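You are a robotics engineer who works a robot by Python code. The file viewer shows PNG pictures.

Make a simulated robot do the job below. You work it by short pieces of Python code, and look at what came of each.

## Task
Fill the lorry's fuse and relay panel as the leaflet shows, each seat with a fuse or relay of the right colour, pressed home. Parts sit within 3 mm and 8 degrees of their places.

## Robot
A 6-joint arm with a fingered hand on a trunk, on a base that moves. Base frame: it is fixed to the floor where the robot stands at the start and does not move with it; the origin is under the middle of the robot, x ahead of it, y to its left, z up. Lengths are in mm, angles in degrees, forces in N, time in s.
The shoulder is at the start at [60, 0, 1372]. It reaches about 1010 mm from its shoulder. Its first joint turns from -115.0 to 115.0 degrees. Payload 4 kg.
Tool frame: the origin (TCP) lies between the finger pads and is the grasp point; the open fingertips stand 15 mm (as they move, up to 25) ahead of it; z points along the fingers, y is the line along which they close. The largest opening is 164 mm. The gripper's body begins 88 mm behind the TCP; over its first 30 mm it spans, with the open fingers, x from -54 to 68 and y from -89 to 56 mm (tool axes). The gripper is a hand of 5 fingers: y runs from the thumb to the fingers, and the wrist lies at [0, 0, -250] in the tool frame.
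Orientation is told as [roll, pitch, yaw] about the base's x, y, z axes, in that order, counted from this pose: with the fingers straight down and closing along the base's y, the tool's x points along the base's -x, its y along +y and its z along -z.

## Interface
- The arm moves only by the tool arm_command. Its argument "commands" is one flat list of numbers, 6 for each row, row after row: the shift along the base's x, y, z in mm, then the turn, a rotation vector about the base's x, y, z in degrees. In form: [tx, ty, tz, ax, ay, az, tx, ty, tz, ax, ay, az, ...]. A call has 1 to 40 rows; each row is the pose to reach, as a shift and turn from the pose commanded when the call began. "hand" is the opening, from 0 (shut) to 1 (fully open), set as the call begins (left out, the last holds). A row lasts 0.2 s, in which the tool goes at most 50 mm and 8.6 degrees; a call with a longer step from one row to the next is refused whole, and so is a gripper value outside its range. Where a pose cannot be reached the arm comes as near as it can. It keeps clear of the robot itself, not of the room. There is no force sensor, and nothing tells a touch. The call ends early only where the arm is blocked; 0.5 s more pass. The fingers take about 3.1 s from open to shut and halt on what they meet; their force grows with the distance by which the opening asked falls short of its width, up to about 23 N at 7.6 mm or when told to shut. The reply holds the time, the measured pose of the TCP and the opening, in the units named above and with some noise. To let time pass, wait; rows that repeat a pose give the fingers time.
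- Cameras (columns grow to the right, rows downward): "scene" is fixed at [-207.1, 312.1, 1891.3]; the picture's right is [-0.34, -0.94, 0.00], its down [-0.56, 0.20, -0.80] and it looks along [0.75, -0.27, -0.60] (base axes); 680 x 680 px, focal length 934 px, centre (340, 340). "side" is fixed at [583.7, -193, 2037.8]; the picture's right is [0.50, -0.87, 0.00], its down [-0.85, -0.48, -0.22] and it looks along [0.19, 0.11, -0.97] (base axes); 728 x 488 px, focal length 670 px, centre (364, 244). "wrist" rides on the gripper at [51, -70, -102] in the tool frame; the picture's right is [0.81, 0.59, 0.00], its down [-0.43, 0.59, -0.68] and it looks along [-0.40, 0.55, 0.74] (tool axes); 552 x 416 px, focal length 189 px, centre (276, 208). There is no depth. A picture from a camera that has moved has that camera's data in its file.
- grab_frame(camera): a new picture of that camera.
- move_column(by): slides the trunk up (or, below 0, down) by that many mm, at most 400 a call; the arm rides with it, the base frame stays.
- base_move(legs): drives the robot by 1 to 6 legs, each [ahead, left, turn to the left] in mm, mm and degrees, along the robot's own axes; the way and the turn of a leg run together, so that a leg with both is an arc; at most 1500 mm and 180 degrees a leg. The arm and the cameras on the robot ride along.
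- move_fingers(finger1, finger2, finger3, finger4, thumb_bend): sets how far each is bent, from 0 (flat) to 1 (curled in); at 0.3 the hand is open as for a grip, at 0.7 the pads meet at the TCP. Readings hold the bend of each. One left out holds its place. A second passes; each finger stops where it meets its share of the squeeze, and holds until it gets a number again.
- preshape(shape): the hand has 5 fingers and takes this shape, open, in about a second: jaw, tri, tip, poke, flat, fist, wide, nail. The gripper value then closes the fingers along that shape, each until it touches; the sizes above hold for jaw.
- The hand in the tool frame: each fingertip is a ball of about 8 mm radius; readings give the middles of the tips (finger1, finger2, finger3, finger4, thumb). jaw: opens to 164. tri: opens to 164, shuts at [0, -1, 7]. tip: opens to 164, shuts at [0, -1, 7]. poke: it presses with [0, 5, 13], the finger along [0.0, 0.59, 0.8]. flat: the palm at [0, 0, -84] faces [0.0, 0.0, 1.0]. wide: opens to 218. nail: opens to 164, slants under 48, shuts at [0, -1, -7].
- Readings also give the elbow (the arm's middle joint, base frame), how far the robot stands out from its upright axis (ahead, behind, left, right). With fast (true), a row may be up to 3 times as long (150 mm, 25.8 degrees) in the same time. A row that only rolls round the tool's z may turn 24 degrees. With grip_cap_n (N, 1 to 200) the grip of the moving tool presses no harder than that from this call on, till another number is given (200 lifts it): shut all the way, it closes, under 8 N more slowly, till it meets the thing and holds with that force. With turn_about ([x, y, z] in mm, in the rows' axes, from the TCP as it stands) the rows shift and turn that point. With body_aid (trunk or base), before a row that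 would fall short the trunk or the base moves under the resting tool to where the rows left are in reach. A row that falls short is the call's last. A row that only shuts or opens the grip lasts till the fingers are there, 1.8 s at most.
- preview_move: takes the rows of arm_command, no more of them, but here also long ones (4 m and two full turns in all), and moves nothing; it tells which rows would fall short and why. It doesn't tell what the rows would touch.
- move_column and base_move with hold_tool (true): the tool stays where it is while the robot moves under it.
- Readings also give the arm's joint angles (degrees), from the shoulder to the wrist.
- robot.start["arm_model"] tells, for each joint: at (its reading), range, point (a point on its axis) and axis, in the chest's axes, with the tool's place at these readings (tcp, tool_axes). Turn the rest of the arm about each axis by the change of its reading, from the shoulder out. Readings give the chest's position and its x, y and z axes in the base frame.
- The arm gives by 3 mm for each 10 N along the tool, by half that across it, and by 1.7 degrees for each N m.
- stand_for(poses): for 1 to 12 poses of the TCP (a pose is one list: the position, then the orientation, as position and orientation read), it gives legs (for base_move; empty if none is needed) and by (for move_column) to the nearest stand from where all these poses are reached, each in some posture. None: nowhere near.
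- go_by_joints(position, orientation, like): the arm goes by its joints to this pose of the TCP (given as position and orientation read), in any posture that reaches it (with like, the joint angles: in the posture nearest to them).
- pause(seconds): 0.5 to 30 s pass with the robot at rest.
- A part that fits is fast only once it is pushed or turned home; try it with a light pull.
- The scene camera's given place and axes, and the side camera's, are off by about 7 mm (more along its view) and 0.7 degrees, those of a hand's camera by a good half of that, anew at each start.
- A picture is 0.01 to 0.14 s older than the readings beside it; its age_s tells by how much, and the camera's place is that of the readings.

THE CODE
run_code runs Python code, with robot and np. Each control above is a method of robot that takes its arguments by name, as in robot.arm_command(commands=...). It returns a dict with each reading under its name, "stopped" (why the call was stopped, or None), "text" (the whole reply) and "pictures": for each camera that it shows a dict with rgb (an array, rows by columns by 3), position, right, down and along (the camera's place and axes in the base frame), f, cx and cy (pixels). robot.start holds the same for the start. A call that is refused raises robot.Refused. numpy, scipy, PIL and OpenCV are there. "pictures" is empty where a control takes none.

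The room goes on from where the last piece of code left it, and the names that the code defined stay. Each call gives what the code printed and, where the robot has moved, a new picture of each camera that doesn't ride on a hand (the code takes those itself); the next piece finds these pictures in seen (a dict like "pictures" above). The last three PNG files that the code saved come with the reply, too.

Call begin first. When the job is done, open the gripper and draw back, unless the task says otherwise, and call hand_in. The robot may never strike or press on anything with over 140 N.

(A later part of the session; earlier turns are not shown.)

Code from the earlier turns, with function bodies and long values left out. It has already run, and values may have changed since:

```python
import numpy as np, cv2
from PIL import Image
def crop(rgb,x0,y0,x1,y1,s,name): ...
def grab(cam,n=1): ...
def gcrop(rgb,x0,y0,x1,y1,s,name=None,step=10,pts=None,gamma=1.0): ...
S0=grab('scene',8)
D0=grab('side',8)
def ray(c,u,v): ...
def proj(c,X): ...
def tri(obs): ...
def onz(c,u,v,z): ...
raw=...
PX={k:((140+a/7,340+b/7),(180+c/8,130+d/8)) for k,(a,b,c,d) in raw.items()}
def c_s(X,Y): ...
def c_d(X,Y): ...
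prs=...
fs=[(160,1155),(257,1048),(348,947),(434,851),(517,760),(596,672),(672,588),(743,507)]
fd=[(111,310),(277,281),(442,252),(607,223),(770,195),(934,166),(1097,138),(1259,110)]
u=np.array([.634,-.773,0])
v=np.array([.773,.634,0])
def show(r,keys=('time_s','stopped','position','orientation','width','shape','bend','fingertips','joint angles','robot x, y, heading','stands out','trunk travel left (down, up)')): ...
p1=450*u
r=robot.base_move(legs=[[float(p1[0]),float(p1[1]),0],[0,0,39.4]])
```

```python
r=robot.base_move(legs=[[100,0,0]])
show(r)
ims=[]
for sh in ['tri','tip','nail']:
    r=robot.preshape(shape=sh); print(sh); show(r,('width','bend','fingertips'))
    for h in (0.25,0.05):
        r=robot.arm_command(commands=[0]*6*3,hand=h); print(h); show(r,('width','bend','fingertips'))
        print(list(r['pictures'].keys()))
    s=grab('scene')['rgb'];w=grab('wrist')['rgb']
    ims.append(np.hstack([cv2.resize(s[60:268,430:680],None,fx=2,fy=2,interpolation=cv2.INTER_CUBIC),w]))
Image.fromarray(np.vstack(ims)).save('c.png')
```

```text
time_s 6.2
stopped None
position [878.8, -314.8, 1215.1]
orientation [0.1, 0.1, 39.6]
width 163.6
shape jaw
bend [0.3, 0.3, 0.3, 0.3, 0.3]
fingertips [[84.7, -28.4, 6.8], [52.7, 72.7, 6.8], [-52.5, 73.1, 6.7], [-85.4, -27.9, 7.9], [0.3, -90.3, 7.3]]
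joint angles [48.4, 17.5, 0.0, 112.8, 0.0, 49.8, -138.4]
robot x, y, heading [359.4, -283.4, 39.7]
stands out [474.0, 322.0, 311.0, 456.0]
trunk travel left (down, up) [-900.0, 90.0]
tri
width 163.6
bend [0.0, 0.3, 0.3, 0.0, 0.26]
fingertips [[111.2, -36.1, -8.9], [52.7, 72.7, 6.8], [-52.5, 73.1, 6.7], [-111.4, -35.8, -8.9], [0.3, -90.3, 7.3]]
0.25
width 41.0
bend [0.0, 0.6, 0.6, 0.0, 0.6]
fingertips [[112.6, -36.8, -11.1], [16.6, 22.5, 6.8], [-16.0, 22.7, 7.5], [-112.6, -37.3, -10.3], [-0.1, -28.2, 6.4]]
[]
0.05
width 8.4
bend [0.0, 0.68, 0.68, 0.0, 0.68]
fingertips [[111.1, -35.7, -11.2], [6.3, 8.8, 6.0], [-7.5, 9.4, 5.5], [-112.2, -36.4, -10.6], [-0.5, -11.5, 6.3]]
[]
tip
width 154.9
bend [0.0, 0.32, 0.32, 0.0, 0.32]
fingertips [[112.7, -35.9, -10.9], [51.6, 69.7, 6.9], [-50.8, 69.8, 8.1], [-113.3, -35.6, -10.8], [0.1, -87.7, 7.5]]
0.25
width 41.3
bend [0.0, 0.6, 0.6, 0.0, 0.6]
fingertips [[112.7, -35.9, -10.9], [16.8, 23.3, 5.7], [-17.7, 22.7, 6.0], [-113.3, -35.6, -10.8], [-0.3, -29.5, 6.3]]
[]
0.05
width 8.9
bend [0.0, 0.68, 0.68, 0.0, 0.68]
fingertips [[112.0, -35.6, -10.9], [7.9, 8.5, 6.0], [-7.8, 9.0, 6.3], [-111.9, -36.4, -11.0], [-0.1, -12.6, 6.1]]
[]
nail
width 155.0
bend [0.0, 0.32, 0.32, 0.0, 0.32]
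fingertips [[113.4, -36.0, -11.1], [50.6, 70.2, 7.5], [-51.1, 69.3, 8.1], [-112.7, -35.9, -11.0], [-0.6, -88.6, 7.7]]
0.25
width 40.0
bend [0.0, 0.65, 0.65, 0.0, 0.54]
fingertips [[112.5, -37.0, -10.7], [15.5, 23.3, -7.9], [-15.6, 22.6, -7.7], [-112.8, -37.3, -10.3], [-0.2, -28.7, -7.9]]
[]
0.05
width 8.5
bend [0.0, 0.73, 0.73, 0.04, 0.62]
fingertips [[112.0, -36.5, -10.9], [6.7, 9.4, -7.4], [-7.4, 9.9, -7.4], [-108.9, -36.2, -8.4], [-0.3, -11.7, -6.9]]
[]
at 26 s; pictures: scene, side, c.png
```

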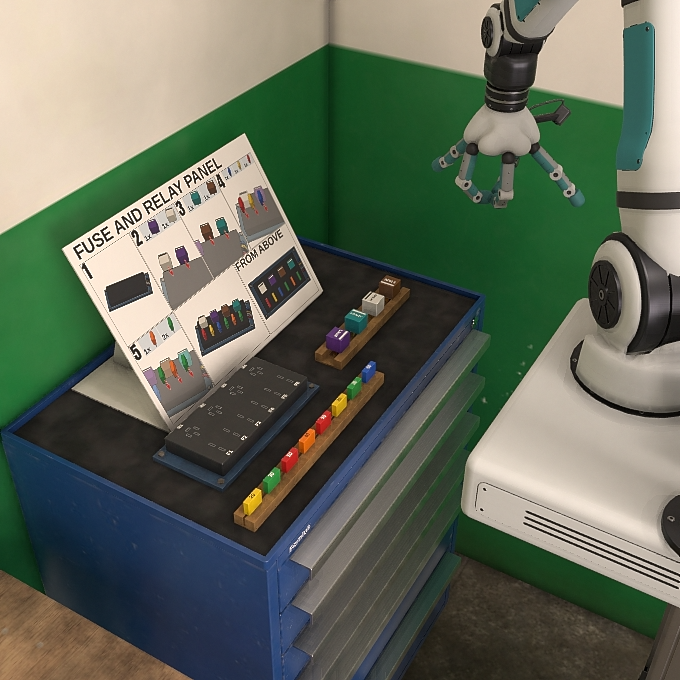

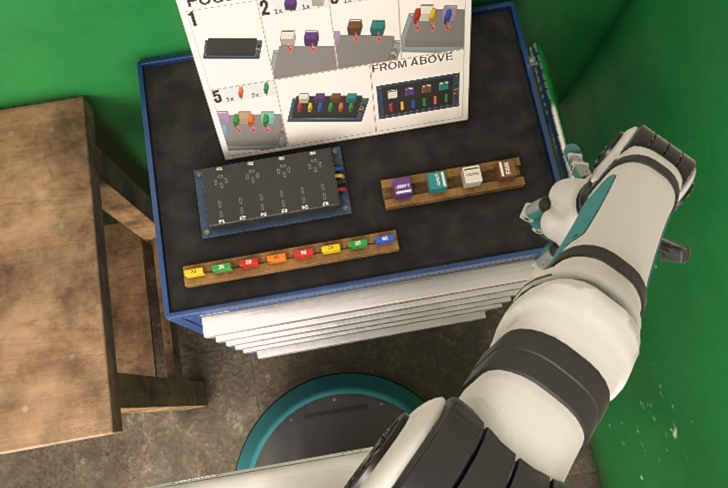

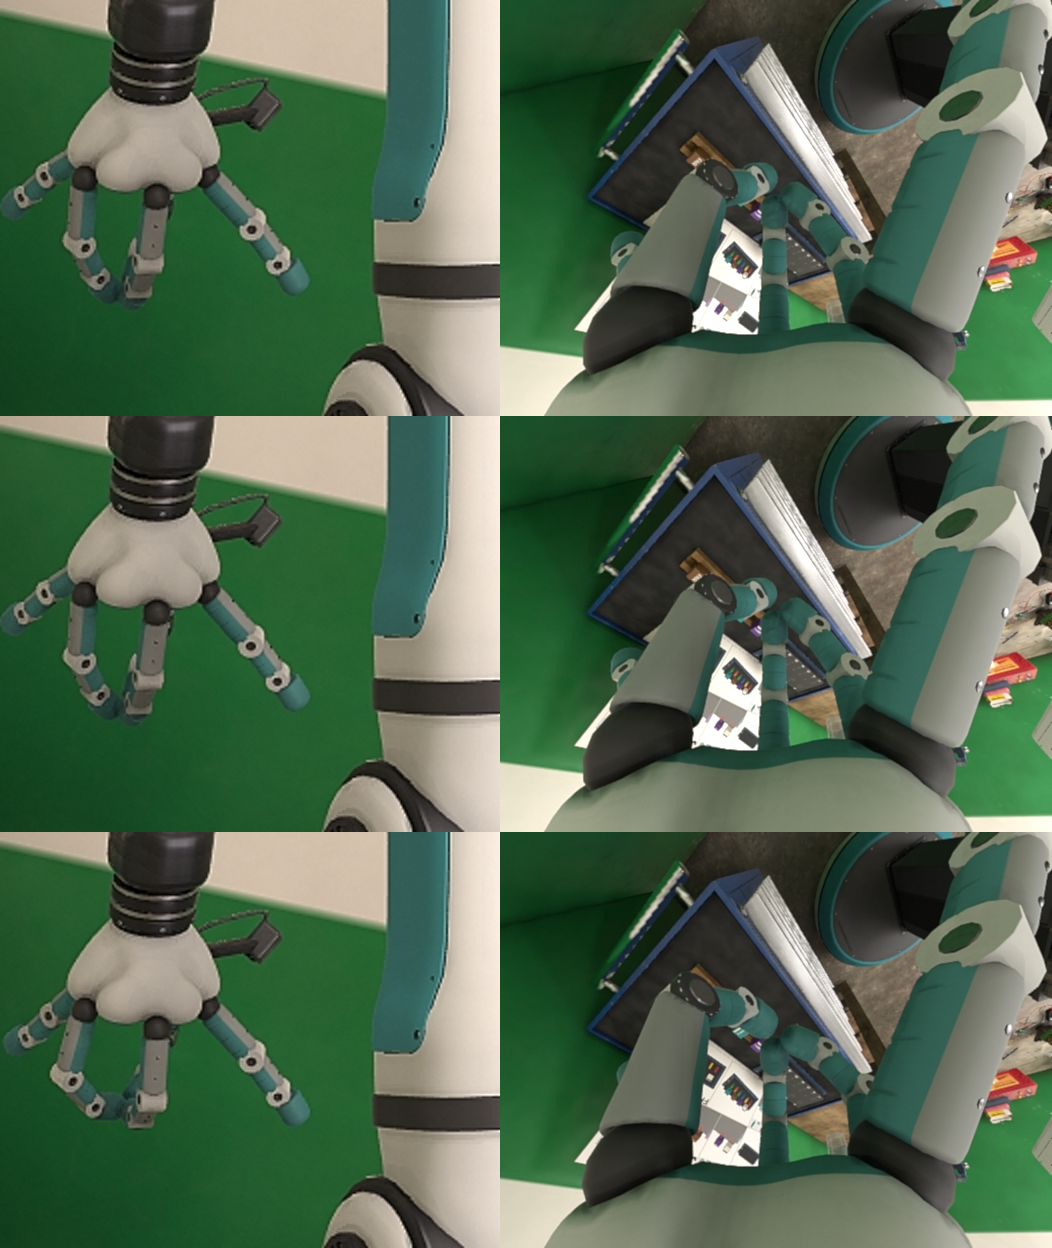

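```python
from scipy.spatial.transform import Rotation as Rot
R0=np.diag([-1.,1,-1])
def Rof(o): return Rot.from_euler('xyz',o,degrees=True).as_matrix()@R0
def oof(R): return Rot.from_matrix(R@R0.T).as_euler('xyz',degrees=True)
r=robot.preshape(shape='tri')
r=robot.arm_command(commands=[0]*6,hand=1.0)
rs=[robot.pause(seconds=0.5) for i in range(8)]
A=np.array([x['position']+x['orientation'] for x in rs]);print(A,A.mean(0),A.std(0))
for i in range(4):
    g=robot.grab_frame(camera='wrist');c=g['pictures']['wrist'];print(c['position'],c['along'],c['age_s'])
print(g['text'],g['taken'])
CMD={'p':A.mean(0)[:3].copy(),'o':np.array([0,0,A.mean(0)[5]])}
TH=39.4
U=np.array([np.sin(np.radians(TH)),-np.cos(np.radians(TH)),0]);V=np.array([np.cos(np.radians(TH)),np.sin(np.radians(TH)),0]);Z=np.array([0,0,1.])
def W(a,b,z): return a*U+b*V+z*Z
def uvz(X): X=np.array(X); return np.stack([X@U,X@V,X@Z],-1)
print(uvz(CMD['p']))
for tgt,yaw in [((420,660,1080),-90),((350,704,1025),-90),((350,704,1025),0),((350,704,1025),-180),((790,645,1020),-90),((290,563,1010),-90)]:
    d=W(*tgt)-CMD['p']
    pv=robot.preview_move(commands=[*map(float,d),0,0,float(yaw/2),*map(float,d),0,0,float(yaw)])
    print(tgt,yaw,pv['text'])
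```

```text
[[ 878.4 -314.8 1214.1    0.     0.1   39.6]
 [ 878.4 -314.8 1214.1    0.     0.1   39.6]
 [ 878.4 -314.8 1214.1    0.     0.1   39.6]
 [ 878.4 -314.8 1214.1    0.     0.1   39.6]
 [ 878.4 -314.8 1214.1    0.     0.1   39.6]
 [ 878.4 -314.8 1214.1    0.     0.1   39.6]
 [ 878.4 -314.8 1214.1    0.     0.1   39.6]
 [ 878.4 -314.8 1214.1    0.     0.1   39.6]] [ 878.4 -314.8 1214.1    0.     0.1   39.6] [0. 0. 0. 0. 0. 0.]
[ 884.3 -401.4 1317.2] [-0.04  0.68 -0.74] 0.036
[ 884.3 -401.4 1317.2] [-0.04  0.68 -0.74] 0.036
[ 884.3 -401.4 1317.2] [-0.04  0.68 -0.74] 0.036
[ 884.3 -401.4 1317.2] [-0.04  0.68 -0.74] 0.036
taken 
[ 800.8   478.96 1214.1 ]
(420, 660, 1080) -90 every row is in reach
fingertips at the last pose, as now bent (base frame): [[676.0, 158.0, 1092.0], [798.0, 181.0, 1074.0], [866.0, 99.0, 1074.0], [819.0, -13.0, 1089.0], [706.0, 36.0, 1074.0]]
(350, 704, 1025) -90 every row is in reach
fingertips at the last pose, as now bent (base frame): [[665.0, 240.0, 1037.0], [788.0, 263.0, 1019.0], [855.0, 181.0, 1019.0], [809.0, 69.0, 1034.0], [696.0, 118.0, 1019.0]]
(350, 704, 1025) 0 every row is in reach
fingertips at the last pose, as now bent (base frame): [[702.0, 76.0, 1037.0], [679.0, 198.0, 1019.0], [761.0, 266.0, 1019.0], [873.0, 219.0, 1034.0], [824.0, 106.0, 1019.0]]
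(350, 704, 1025) -180 every row is in reach
fingertips at the last pose, as now bent (base frame): [[829.0, 277.0, 1037.0], [853.0, 154.0, 1019.0], [771.0, 87.0, 1019.0], [659.0, 133.0, 1034.0], [708.0, 246.0, 1019.0]]
(790, 645, 1020) -90 every row is in reach
fingertips at the last pose, as now bent (base frame): [[899.0, -138.0, 1032.0], [1021.0, -115.0, 1014.0], [1089.0, -196.0, 1014.0], [1043.0, -308.0, 1029.0], [929.0, -259.0, 1014.0]]
(290, 563, 1010) -90 every row is in reach
fingertips at the last pose, as now bent (base frame): [[518.0, 197.0, 1022.0], [641.0, 220.0, 1004.0], [708.0, 138.0, 1004.0], [662.0, 26.0, 1019.0], [549.0, 75.0, 1004.0]]
at 31 s; pictures: scene, side
```

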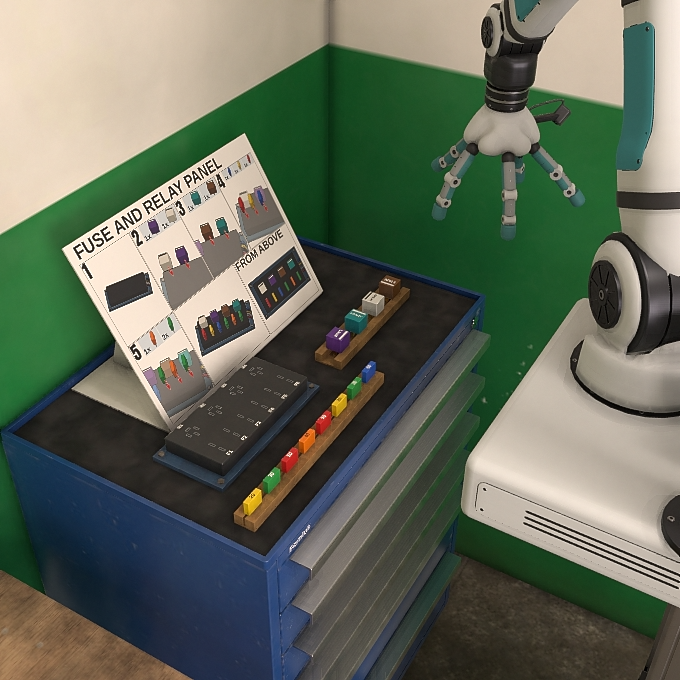

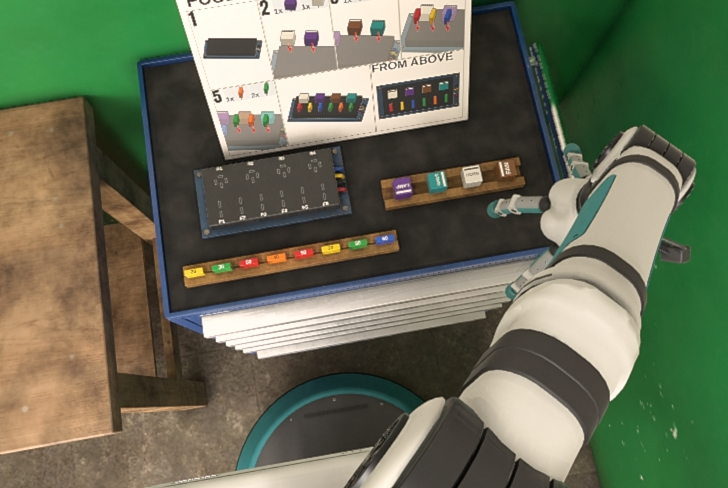

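```python
CMD={'p':np.array([878.6,-314.8,1214.6]),'yaw':39.6-TH,'tilt':np.zeros(3)}
def Rcmd(yaw,tilt): return Rot.from_rotvec(tilt,degrees=True).as_matrix()@Rot.from_euler('z',yaw+TH,degrees=True).as_matrix()@R0
LAST={}
def leaf_clear(p,yaw,tips):
    R=Rcmd(yaw,np.zeros(3));X=uvz(p+np.array(tips)@R.T)
    return float(np.min((750+(X[:,2]-989)*0.589-X[:,1])*0.862-8))
def go(a=None,b=None,z=None,yaw=None,tilt=None,step=30,ystep=8,hold=1,quiet=False,**kw):
    cur=uvz(CMD['p']);t=[cur[0] if a is None else a,cur[1] if b is None else b,cur[2] if z is None else z]
    p=W(*t);yaw=CMD['yaw'] if yaw is None else yaw;tilt=CMD['tilt'] if tilt is None else np.array(tilt,float)
    n=int(max(1,np.ceil(np.linalg.norm(p-CMD['p'])/step),np.ceil(abs(yaw-CMD['yaw'])/ystep)))
    p0=CMD['p'].copy();y0=CMD['yaw'];t0=CMD['tilt'].copy()
    seq=[(p0+(p-p0)*k/n,y0+(yaw-y0)*k/n,t0+(tilt-t0)*k/n) for k in range(1,n+1)]+[(p,yaw,tilt)]*hold
    while seq:
        part=seq[:20] if abs(yaw-y0)>160 else seq[:40];seq=seq[len(part):]
        Rb=Rcmd(CMD['yaw'],CMD['tilt']);rows=[]
        for q,y,tl in part: rows+=[*(q-CMD['p']),*Rot.from_matrix(Rcmd(y,tl)@Rb.T).as_rotvec(degrees=True)]
        r=robot.arm_command(commands=[float(x) for x in rows],**kw)
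        CMD['p'],CMD['yaw'],CMD['tilt']=part[-1]
        LAST['r']=r
        if r['stopped']:
            print('STOPPED',r['text']);raise RuntimeError('stopped')
    if not quiet: rep(r)
    return r
def rep(r):
    e=uvz(np.array(r['position'])-CMD['p']);dR=Rot.from_matrix(Rof(r['orientation'])@Rcmd(CMD['yaw'],CMD['tilt']).T).as_rotvec(degrees=True)
    print('t%.0f'%r['time_s'],'cmd',uvz(CMD['p']),'yaw %.1f'%CMD['yaw'],'err',e,uvz(dR),'w',r['width'],'chest z',r['chest position'][2])
SH=[]
def shot(tag='',n=4,cams=('wrist','scene','side')):
    r=LAST['r'];d={'tag':tag,'r':{k:v for k,v in r.items() if k!='pictures'},'cmd':(CMD['p'].copy(),CMD['yaw'],CMD['tilt'].copy())}
    for c in cams: d[c]=grab(c,n)
    SH.append(d);return d
r=go(600,560,1160,-45)
r=go(430,640,1075,-90)
print(r['joint angles'],r['text'])
s=shot('cal')
gcrop(s['wrist']['rgb'],0,0,552,416,2.5,'a.png',step=50)
```

```text
t34 cmd [ 600.  560. 1160.] yaw -45.0 err [ 0.19 -0.89 -1.7 ] [-0.14  0.14 -0.2 ] w 163.7 chest z 1371.8
t36 cmd [ 430.  640. 1075.] yaw -90.0 err [ 0.31  0.93 -0.3 ] [ 0.   0.2 -0.1] w 163.7 chest z 1371.2
[-1.4, 33.3, 0.0, 113.9, 0.4, 32.7, 1.3] time_s: 36.0
position: [768.4, 74.3, 1074.7]
orientation: [0.0, 0.2, -50.7]
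width: 163.7
shape: tri
bend: [0.0, 0.3, 0.3, 0.0, 0.3]
fingertips: [[112.7, -37.1, -10.6], [53.1, 71.8, 7.4], [-53.2, 72.6, 6.3], [-112.0, -36.7, -10.3], [-0.2, -90.8, 7.2]]
joint angles: [-1.4, 33.3, 0.0, 113.9, 0.4, 32.7, 1.3]
elbow: [579.3, -90.9, 1642.5]
joints allow a turn about the tool's z of: [170.0, -170.0]
trunk travel left (down, up): [-900.0, 90.0]
robot x, y, heading: [359.4, -283.5, 39.7]
stands out: [624.0, 322.0, 311.0, 313.0]
chest position: [362.5, -276.6, 1371.2]
chest axes: [[0.7715, 0.6362, -0.0014], [-0.6362, 0.7715, -0.0007], [0.0007, 0.0014, 1.0]]
at 36 s; pictures: scene, side, a.png
```

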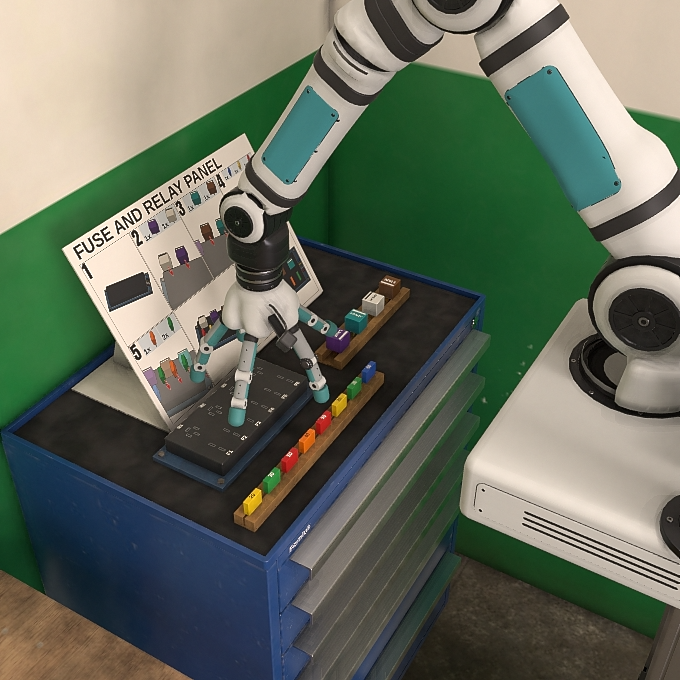

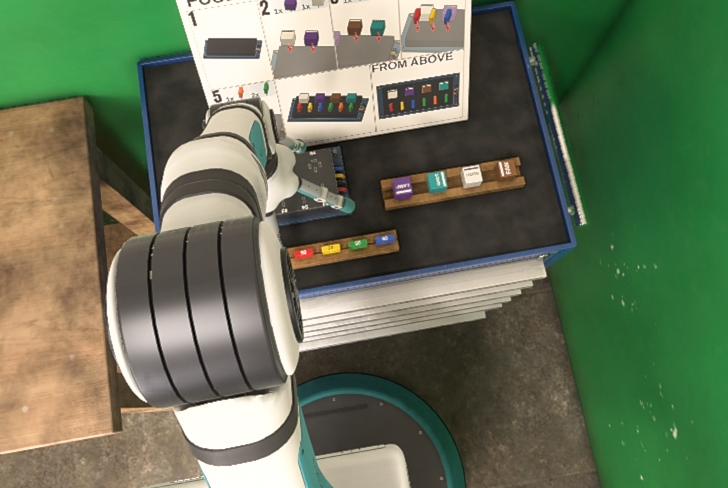

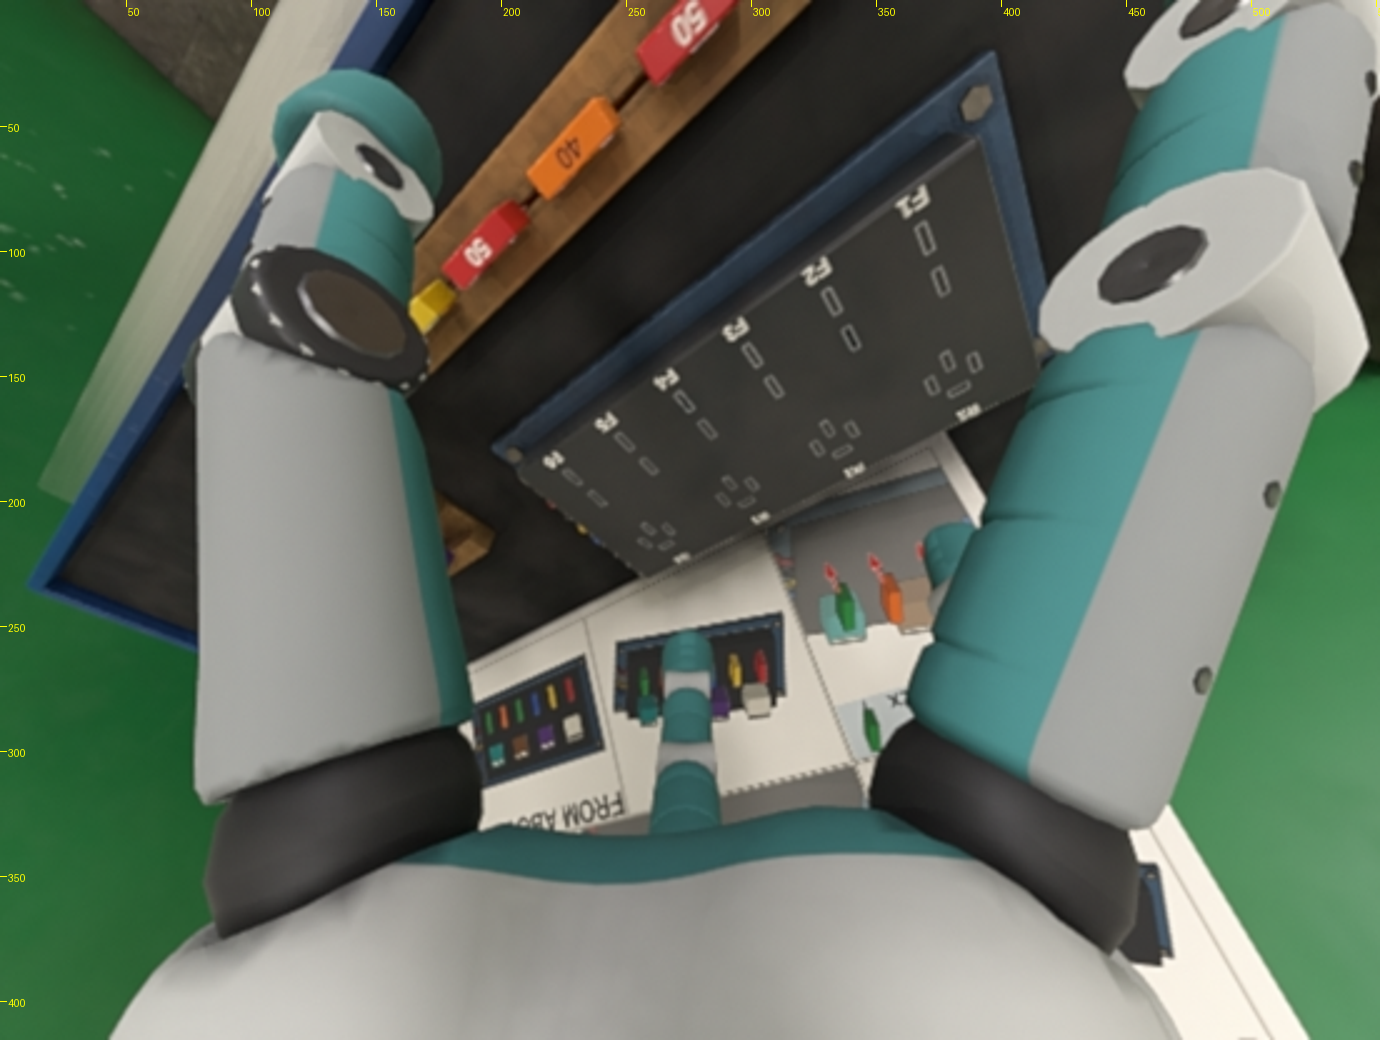

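```python
tips=np.array(LAST['r']['fingertips'])
poses=[(400,680,1065,-90),(470,680,1065,-90),(470,660,1120,-90),(400,660,1110,-45),(420,655,1070,-30),(400,650,1070,0),(370,650,1075,20),(430,640,1120,0),(430,660,1100,-60),(430,660,1075,-135),(450,650,1070,-180),(490,650,1075,-200),(430,640,1120,-180),(440,660,1110,-120)]
print([round(leaf_clear(W(*p[:3]),p[3],tips)) for p in poses])
for p in poses:
    go(*p,hold=2);shot('cal',3)
ims=[s['wrist']['rgb'] for s in SH[:15]]
Image.fromarray(np.vstack([np.hstack(ims[i*3:i*3+3]) for i in range(5)])).save('a.png')
```

```text
[25, 25, 70, 51, 41, 28, 26, 62, 46, 33, 28, 25, 62, 51]
t37 cmd [ 400.  680. 1065.] yaw -90.0 err [-0.57 -0.89  0.5 ] [-0.1  0.3  0. ] w 163.7 chest z 1371.2
t38 cmd [ 470.  680. 1065.] yaw -90.0 err [-0.34 -1.25  0.7 ] [-0.   0.3  0. ] w 163.7 chest z 1371.2
t39 cmd [ 470.  660. 1120.] yaw -90.0 err [-1.24 -2.51  0.6 ] [-0.   0.3  0. ] w 163.7 chest z 1371.2
t41 cmd [ 400.  660. 1110.] yaw -45.0 err [-1.36 -1.08  1.9 ] [-0.   -0.28 -0.2 ] w 163.7 chest z 1371.2
t42 cmd [ 420.  655. 1070.] yaw -30.0 err [-2.48  0.45  1.  ] [-0.26  0.15 -0.2 ] w 163.7 chest z 1371.2
t43 cmd [ 400.  650. 1070.] yaw 0.0 err [-1.63 -2.9   1.8 ] [-0.1 -0.2 -0.1] w 163.7 chest z 1371.2
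t44 cmd [ 370.  650. 1075.] yaw 20.0 err [-0.8  -0.28 -0.2 ] [-0.19 -0.07 -0.1 ] w 163.7 chest z 1372.0
t46 cmd [ 430.  640. 1120.] yaw 0.0 err [-0.53 -1.36 -0.9 ] [0.  0.1 0. ] w 163.7 chest z 1372.0
t48 cmd [ 430.  660. 1100.] yaw -60.0 err [-0.57 -0.61  0.5 ] [ 0.   0.  -0.2] w 163.7 chest z 1372.0
t51 cmd [ 430.  660. 1075.] yaw -135.0 err [-0.51  0.88  0.1 ] [-0.07 -0.21  0.1 ] w 163.7 chest z 1372.0
t52 cmd [ 450.  650. 1070.] yaw -180.0 err [-0.71  0.32  0.5 ] [-0.1 -0.2 -0.2] w 163.7 chest z 1372.0
t54 cmd [ 490.  650. 1075.] yaw -200.0 err [0.25 2.13 1.  ] [ 0.03  0.09 -0.1 ] w 163.7 chest z 1371.4
t55 cmd [ 430.  640. 1120.] yaw -180.0 err [-0.95 -2.82  1.2 ] [-0.1 -0.1 -0.3] w 163.7 chest z 1371.4
t57 cmd [ 440.  660. 1110.] yaw -120.0 err [-0.68 -0.07  0.  ] [0.  0.  0.1] w 163.7 chest z 1371.4
at 57 s; pictures: scene, side
```

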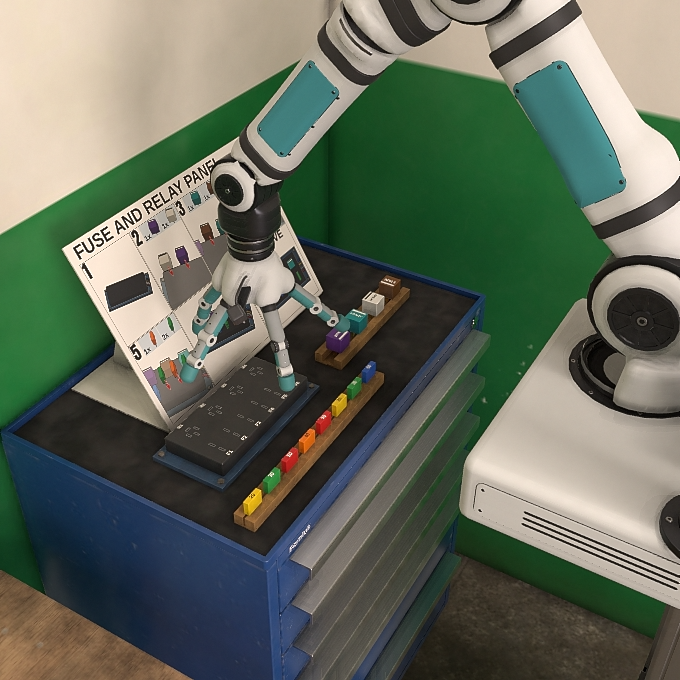

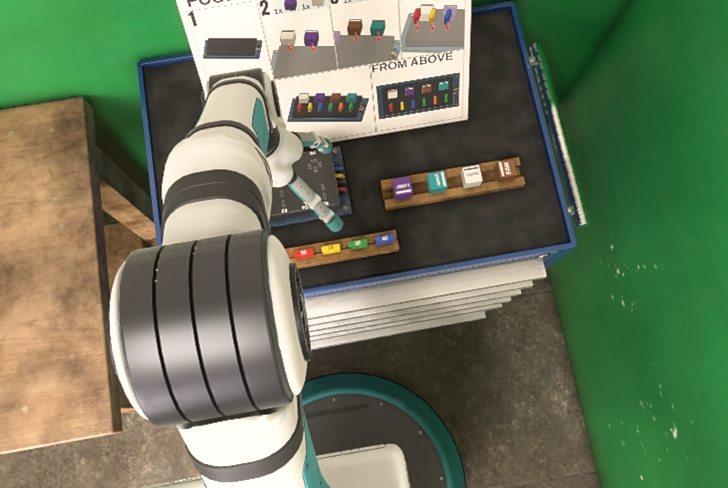

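```python
def rect(c,a0,a1,b0,b1,z,s=4,interp=cv2.INTER_CUBIC):
    aa=a0+(np.arange(int(round((a1-a0)*s)))+.5)/s;bb=b1-(np.arange(int(round((b1-b0)*s)))+.5)/s
    A,B=np.meshgrid(aa,bb);X=A[...,None]*U+B[...,None]*V+z*Z
    q=proj(c,X.reshape(-1,3)).reshape(A.shape+(2,))-.5
    return cv2.remap(c['rgb'],q[...,0].astype(np.float32),q[...,1].astype(np.float32),interp)
ims=[rect(s['wrist'],310,540,630,730,1015,2.2) for s in SH[:15]]
Image.fromarray(np.vstack([np.hstack(ims[i*3:i*3+3]) for i in range(5)])).save('a.png')
Image.fromarray(rect(SH[1]['wrist'],310,540,630,730,1015,6)).save('b.png')
for s in SH[:4]:
    c=s['wrist'];R=Rof(s['r']['orientation']);print((c['position']-s['r']['position'])@R, np.array([c['right'],c['down'],c['along']])@R)
```

```text
[  50.97  -68.16 -102.22] [[ 0.81  0.59  0.  ]
 [-0.43  0.6  -0.68]
 [-0.4   0.55  0.74]]
[  51.8   -70.78 -100.71] [[ 0.81  0.59  0.  ]
 [-0.43  0.59 -0.68]
 [-0.4   0.55  0.73]]
[  50.66  -70.64 -101.64] [[ 0.81  0.59  0.  ]
 [-0.43  0.6  -0.68]
 [-0.4   0.55  0.74]]
[  50.75  -69.01 -101.14] [[ 0.81  0.59  0.  ]
 [-0.43  0.6  -0.68]
 [-0.4   0.55  0.74]]
at 57 s; pictures: a.png, b.png
```

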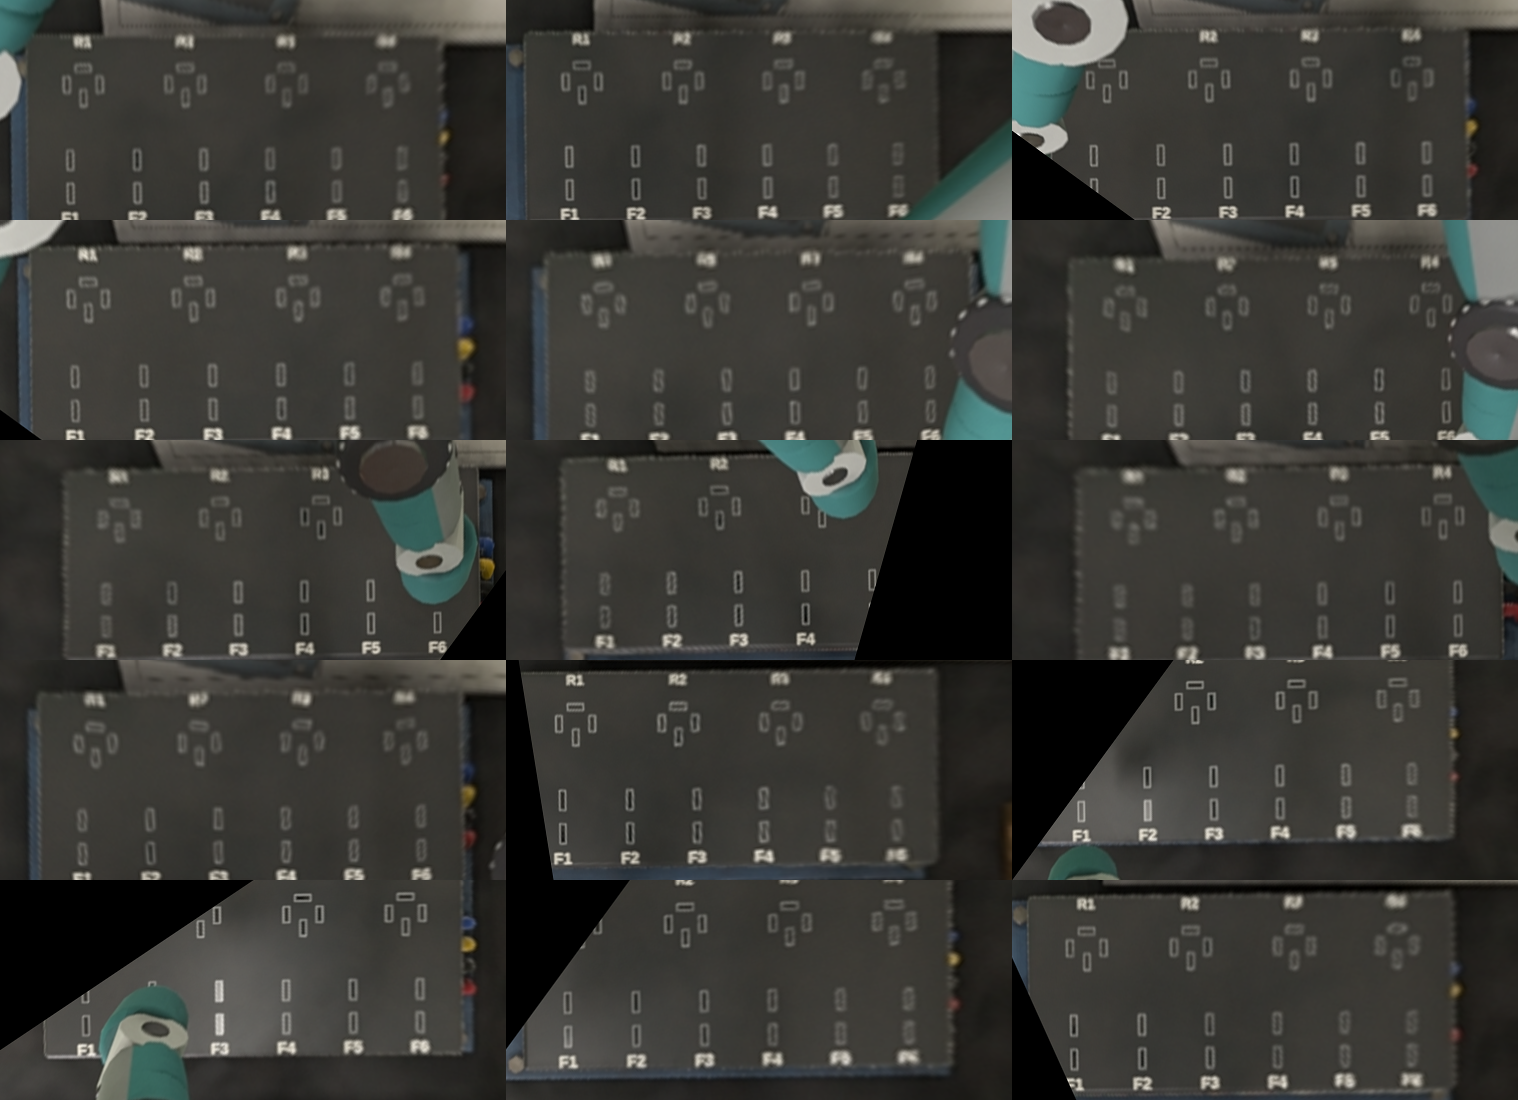

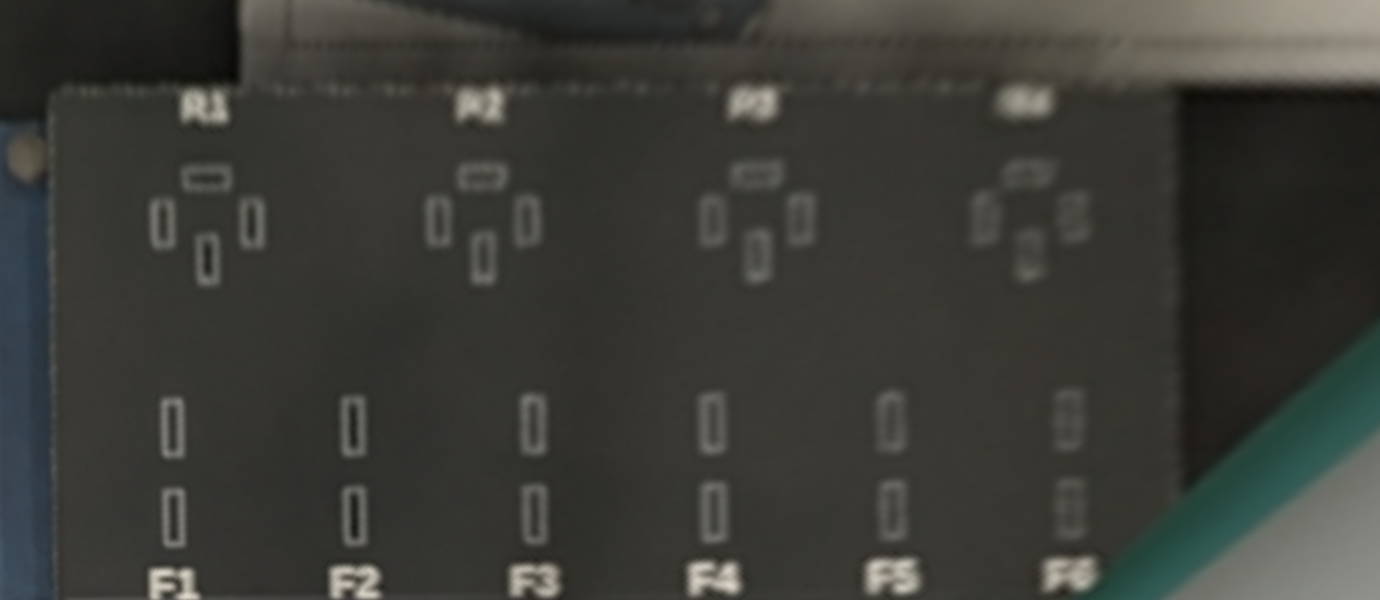

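```python
from scipy.optimize import least_squares
from scipy import ndimage as ndi
# panel model (panel coords: a along U, b along V), first guess
SL={}
for i in range(4):
    a=-76.4+50.93*i
    SL[f'R{i+1}t']=(a,46+8.5,8.6,3.4);SL[f'R{i+1}l']=(a-8.3,46,3.4,8.6);SL[f'R{i+1}r']=(a+8.3,46,3.4,8.6);SL[f'R{i+1}b']=(a,46-6.7,3.4,8.6)
for i in range(6):
    a=-83.25+33.3*i
    SL[f'F{i+1}a']=(a,8.4,3.4,10.4);SL[f'F{i+1}b']=(a,-8.4,3.4,10.4)
NAMES=list(SL)
def draw_slots(slots,a0,a1,b0,b1,s,sig=0.6):
    k=4;im=np.zeros((int(round((b1-b0)*s))*k,int(round((a1-a0)*s))*k),np.float32)
    aa=a0+(np.arange(im.shape[1])+.5)/s/k;bb=b1-(np.arange(im.shape[0])+.5)/s/k
    for a,b,w,h in slots:
        im+=np.outer(abs(bb-b)<h/2+.3,abs(aa-a)<w/2+.3).astype(np.float32)-np.outer(abs(bb-b)<h/2-.3,abs(aa-a)<w/2-.3)
    im=cv2.resize(im,None,fx=1/k,fy=1/k,interpolation=cv2.INTER_AREA)
    return ndi.gaussian_filter(im,sig*s)
def gray(a): return a.astype(np.float32).mean(2)
def hp(g,s,r=3): return g-ndi.gaussian_filter(g,r*s)
def peak(m):
    j,i=np.unravel_index(np.argmax(m),m.shape)
    if not(0<j<m.shape[0]-1 and 0<i<m.shape[1]-1): return i,j,-1
    dx=.5*(m[j,i-1]-m[j,i+1])/(m[j,i-1]-2*m[j,i]+m[j,i+1]);dy=.5*(m[j-1,i]-m[j+1,i])/(m[j-1,i]-2*m[j,i]+m[j+1,i])
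    return i+dx,j+dy,m[j,i]
ims=[rect(s['wrist'],310,540,630,730,998,2.2) for s in SH[:15]]
Image.fromarray(np.vstack([np.hstack(ims[i*3:i*3+3]) for i in range(5)])).save('a.png')
T=draw_slots(SL.values(),-95,95,-18,62,2,1.0)
for s in SH[:15]:
    g=np.clip(hp(gray(rect(s['wrist'],310,545,620,745,998,2)),2),-8,15)
    x,y,m=peak(cv2.matchTemplate(ndi.gaussian_filter(g,1.5),T,cv2.TM_CCOEFF_NORMED))
    print(s['cmd'][1],round(310+x/2+95,1),round(745-y/2-62,1),round(m,2))
```

```text
-90 421.4 658.3 0.68
-90 420.9 656.8 0.66
-90 423.4 657.6 0.5
-90 422.2 657.2 0.62
-45 426.4 656.6 0.66
-30 428.7 657.2 0.61
0 429.4 659.3 0.45
20 428.2 661.0 0.39
0 430.3 657.7 0.65
-60 424.6 657.4 0.66
-135 418.9 661.1 0.57
-180 420.5 666.5 0.43
-200 423.1 667.4 0.29
-180 420.3 666.0 0.52
-120 419.7 660.2 0.62
at 57 s; pictures: a.png
```

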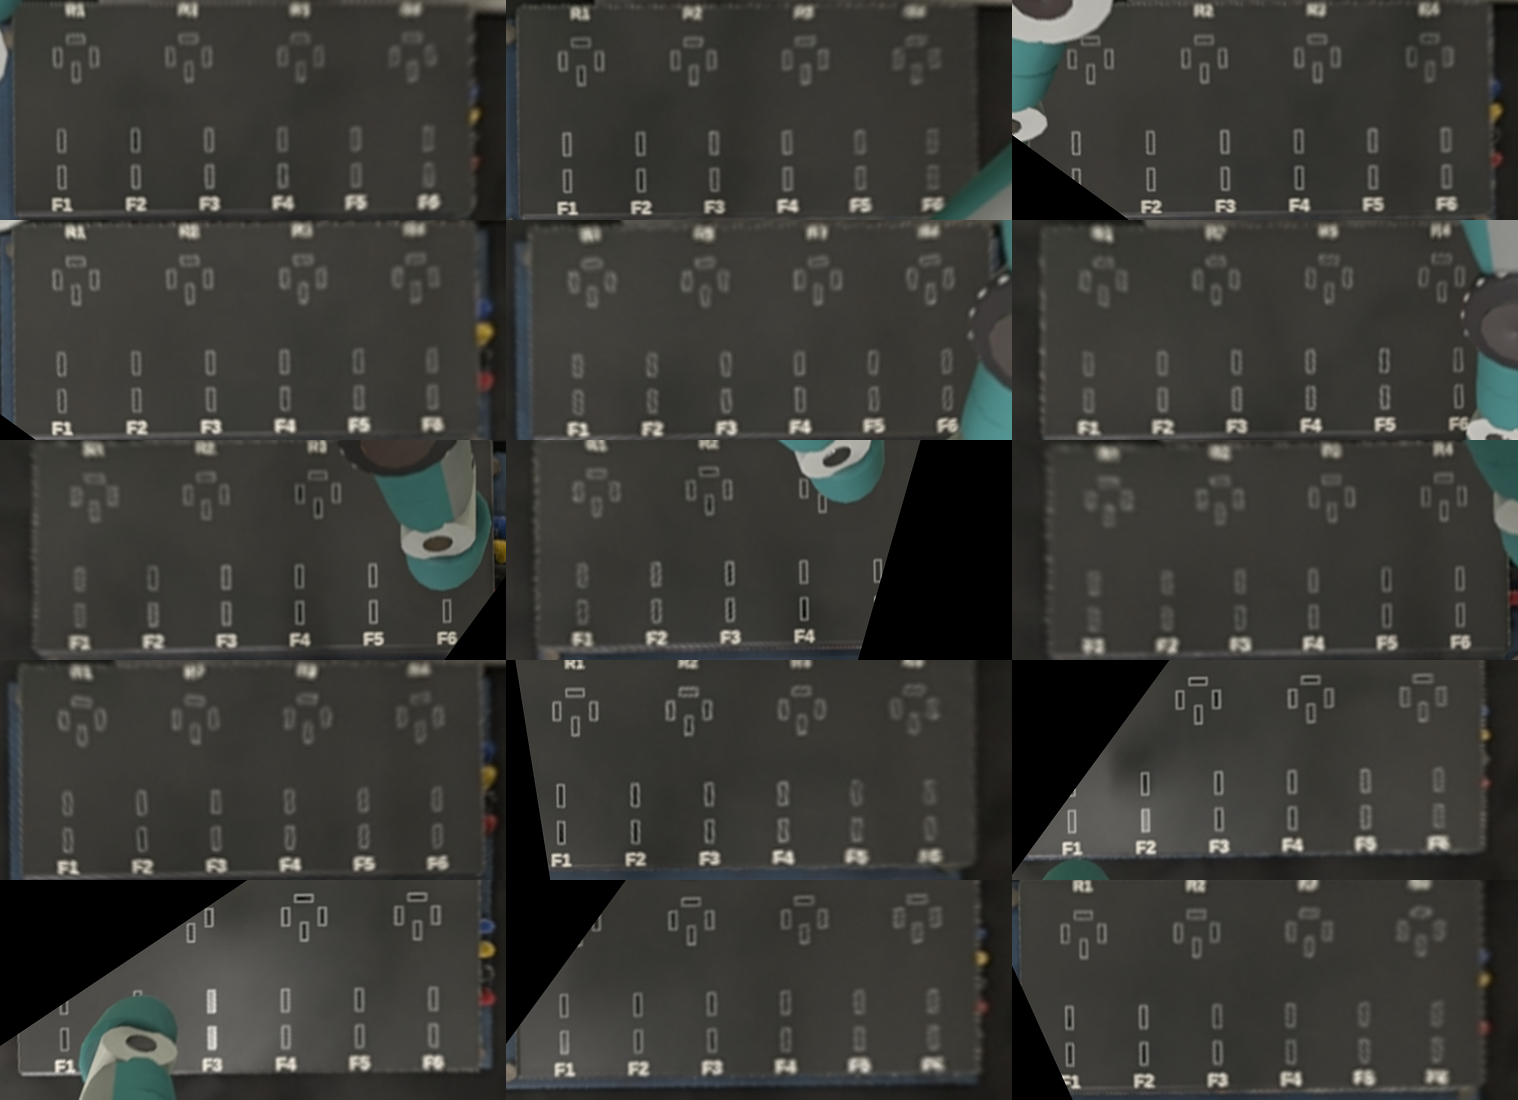

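```python
def Rc(c): 
    M=np.array([c['right'],c['down'],c['along']]).T;u_,_,vt=np.linalg.svd(M);return u_@vt
def mkcam(c,pos,R,**kw):
    d=dict(c);d['position']=pos;d['right'],d['down'],d['along']=R[:,0],R[:,1],R[:,2];d.update(kw);return d
def detect(c,org,z,slots=None,win=2.5,s=4,thr=0.55,ang=0):
    out={}
    for k in (slots or NAMES):
        a,b,w,h=SL[k];ca,sa=np.cos(ang),np.sin(ang);a,b=org[0]+ca*a-sa*b,org[1]+sa*a+ca*b
        q=proj(c,W(a,b,z))[0]
        if not(8<q[0]<c['rgb'].shape[1]-8 and 8<q[1]<c['rgb'].shape[0]-8): continue
        hw,hh=round(w/2+1.75),round(h/2+1.75)
        im=rect(c,a-hw-win,a+hw+win,b-hh-win,b+hh+win,z,s).astype(float)
        core=im[int(win*s*.5):-int(win*s*.5),int(win*s*.5):-int(win*s*.5)]
        if (core.max(2)-core.min(2)).max()>28 or core.mean(2).min()<8: continue
        mmpp=np.linalg.norm(W(a,b,z)-c['position'])/c['f']
        T=draw_slots([(0,0,w,h)],-hw,hw,-hh,hh,s,max(.4,.6*mmpp))
        x,y,m=peak(cv2.matchTemplate(gray(im),T,cv2.TM_CCOEFF_NORMED))
        if m<thr: continue
        out[k]=(proj(c,W(a-win+x/s,b+win-y/s,z))[0],m)
    return out
T=draw_slots(SL.values(),-95,95,-18,62,2,1.0)
for s in SH[:15]:
    g=np.clip(hp(gray(rect(s['wrist'],310,545,620,745,998,2)),2),-8,15)
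    x,y,m=peak(cv2.matchTemplate(ndi.gaussian_filter(g,1.5),T,cv2.TM_CCOEFF_NORMED))
    s['det']=detect(s['wrist'],(310+x/2+95,745-y/2-62),998)
print([len(s['det']) for s in SH[:15]])
def model(m):
    a0,b0,z0,ang,pf,df,pr,vr,rl,rt,rb,ao=m;out={}
    for i in range(4):
        a=ao+pr*(i-1.5)
        out[f'R{i+1}t']=(a,vr+rt);out[f'R{i+1}l']=(a-rl,vr);out[f'R{i+1}r']=(a+rl,vr);out[f'R{i+1}b']=(a,vr-rb)
    for i in range(6):
        a=pf*(i-2.5);out[f'F{i+1}a']=(a,df);out[f'F{i+1}b']=(a,-df)
    ca,sa=np.cos(np.radians(ang)),np.sin(np.radians(ang))
    return {k:W(a0+ca*a-sa*b,b0+sa*a+ca*b,z0) for k,(a,b) in out.items()},out
CAMT=np.array([51,-70,-102.])
CAMR=np.mean([Rof(s['r']['orientation']).T@Rc(s['wrist']) for s in SH[:15]],0);u_,_,vt=np.linalg.svd(CAMR);CAMR=u_@vt
def toolof(c):
    Rt=Rc(c)@CAMR.T;return c['position']-Rt@CAMT,Rt
def wcam(c,he,dp=np.zeros(6),f=None):
    p,Rt=toolof(c);p=p+dp[:3];Rt=Rot.from_rotvec(dp[3:],degrees=True).as_matrix()@Rt
    return mkcam(c,p+Rt@(CAMT+he[:3]),Rt@Rot.from_rotvec(he[3:6],degrees=True).as_matrix()@CAMR,f=f or c['f'])
def ba(shots,x0=None,free_int=False):
    n=len(shots)
    def res(x):
        M,_=model(x[:12]);he=x[12:18];R=[]
        for i,s in enumerate(shots):
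            dp=x[20+6*i:26+6*i];c=wcam(s['wrist'],he,dp,f=s['wrist']['f']+x[18]);ks=list(s['det'])
            q=proj(c,np.array([M[k] for k in ks]));d=(q-[276,208])/189.2;q=q+(q-[276,208])*x[19]*(d**2).sum(1,keepdims=True)
            R.append(((q-np.array([s['det'][k][0] for k in ks]))/0.15).ravel());R.append(dp/np.array([.7,.7,.7,.12,.12,.12]))
        R.append(he/np.array([4,4,4,.5,.5,.5]));R.append(x[18:20]/(np.array([5,.1]) if free_int else np.array([.001,1e-6])))
        return np.concatenate(R)
    if x0 is None: x0=np.r_[424,661,998,0,33.3,8.4,50.93,46,8.3,8.5,6.7,0,np.zeros(8+6*n)]
    o=least_squares(res,x0,loss='soft_l1',x_scale='jac');return o
for fi in (True,False):
    o=ba(SH[:15],free_int=fi);x=o.x
    print('model',x[:12],'\nhe',x[12:18],'f,k',x[18],round(x[19],4),'rms px',np.sqrt(np.mean(o.fun**2))*.15)
print(x[20:].reshape(-1,6))
cov=np.linalg.inv(o.jac.T@o.jac);print(np.sqrt(np.diag(cov))[:18])
for i,s in enumerate(SH[:15]):
    p,Rt=toolof(s['wrist']);print(uvz(p+x[20+6*i:23+6*i]-s['cmd'][0]),uvz(np.array(s['r']['position'])-s['cmd'][0]),uvz(p-s['cmd'][0]))
```

```text
[28, 28, 26, 28, 28, 28, 23, 15, 26, 27, 28, 22, 15, 24, 28]
model [425.25 662.47 995.91   0.6   34.04   8.46  52.07  47.05   8.37   8.39   6.91  -0.  ] 
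he [-0.37  3.29  0.12 -0.26 -0.58  0.11] f,k -0.20146416164152128 -0.0005 rms px 0.05311584040822121
model [425.25 662.46 995.83   0.6   34.02   8.45  52.04  47.02   8.37   8.38   6.9   -0.  ] 
he [-0.32  3.22  0.13 -0.25 -0.57  0.1 ] f,k -1.7061021631913977e-06 -0.0 rms px 0.05323657800740655
[[-0.7  -1.02  0.31  0.01 -0.01  0.05]
 [ 0.95  0.32  0.18  0.   -0.03  0.01]
 [ 0.18  0.93 -0.51  0.03  0.03  0.01]
 [ 0.31  0.46 -0.26  0.03 -0.04 -0.05]
 [-0.23  0.81 -0.11 -0.03 -0.   -0.04]
 [-0.37  1.1  -0.8   0.06  0.01  0.02]
 [-0.13 -0.53  0.5  -0.01 -0.    0.07]
 [ 0.9  -0.82 -0.65 -0.05 -0.01 -0.07]
 [ 0.6   0.05  1.49  0.04 -0.06  0.06]
 [-0.5  -0.56 -0.11  0.05  0.02 -0.1 ]
 [ 0.88 -0.35 -0.94 -0.01  0.01  0.07]
 [-0.71 -0.31  0.52 -0.04 -0.02 -0.05]
 [-0.22  0.25 -0.29  0.05  0.06  0.05]
 [-0.1   0.01  0.41  0.03 -0.    0.  ]
 [-0.19 -0.09  0.55 -0.04  0.04 -0.07]]
[0.31 0.28 4.2  0.38 0.24 0.06 0.36 0.33 0.06 0.07 0.06 0.02 0.57 0.54 4.   0.05 0.05 0.38]
[0.89 1.4  0.21] [ 0.31  0.93 -0.3 ] [ 0.55  2.58 -0.1 ]
[-0.72 -0.72 -0.45] [-0.57 -0.89  0.5 ] [-1.08 -1.66 -0.63]
[-0.33 -1.26 -0.11] [-0.34 -1.25  0.7 ] [ 0.27 -1.99  0.4 ]
[-1.   -1.11 -0.54] [-1.24 -2.51  0.6 ] [-0.84 -1.64 -0.27]
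[ 0.5  -0.22  0.45] [-1.36 -1.08  1.9 ] [ 1.27 -0.55  0.56]
[-1.5  -0.3   1.22] [-2.48  0.45  1.  ] [-0.42 -0.72  2.01]
[-0.26 -1.08  0.49] [-1.63 -2.9   1.8 ] [-0.58 -0.63 -0.01]
[ 0.39  0.75 -0.75] [-0.8  -0.28 -0.2 ] [-0.81  0.57 -0.09]
[ 0.78 -1.02 -0.82] [-0.53 -1.36 -0.9 ] [ 0.44 -1.52 -2.31]
[ 0.41 -1.06 -0.18] [-0.57 -0.61  0.5 ] [ 0.3  -0.32 -0.07]
[-0.13  0.17  0.21] [-0.51  0.88  0.1 ] [-0.96 -0.29  1.15]
[ 0.23  0.97 -0.3 ] [-0.71  0.32  0.5 ] [ 0.44  1.72 -0.81]
[0.69 2.16 1.02] [0.25 2.13 1.  ] [1.03 2.17 1.3 ]
[-1.47 -1.98  0.66] [-0.95 -2.82  1.2 ] [-1.4  -1.92  0.25]
[-0.14 -1.06 -1.22] [-0.68 -0.07  0.  ] [-0.08 -0.86 -1.77]
at 57 s; pictures: none, as the robot has not moved
```

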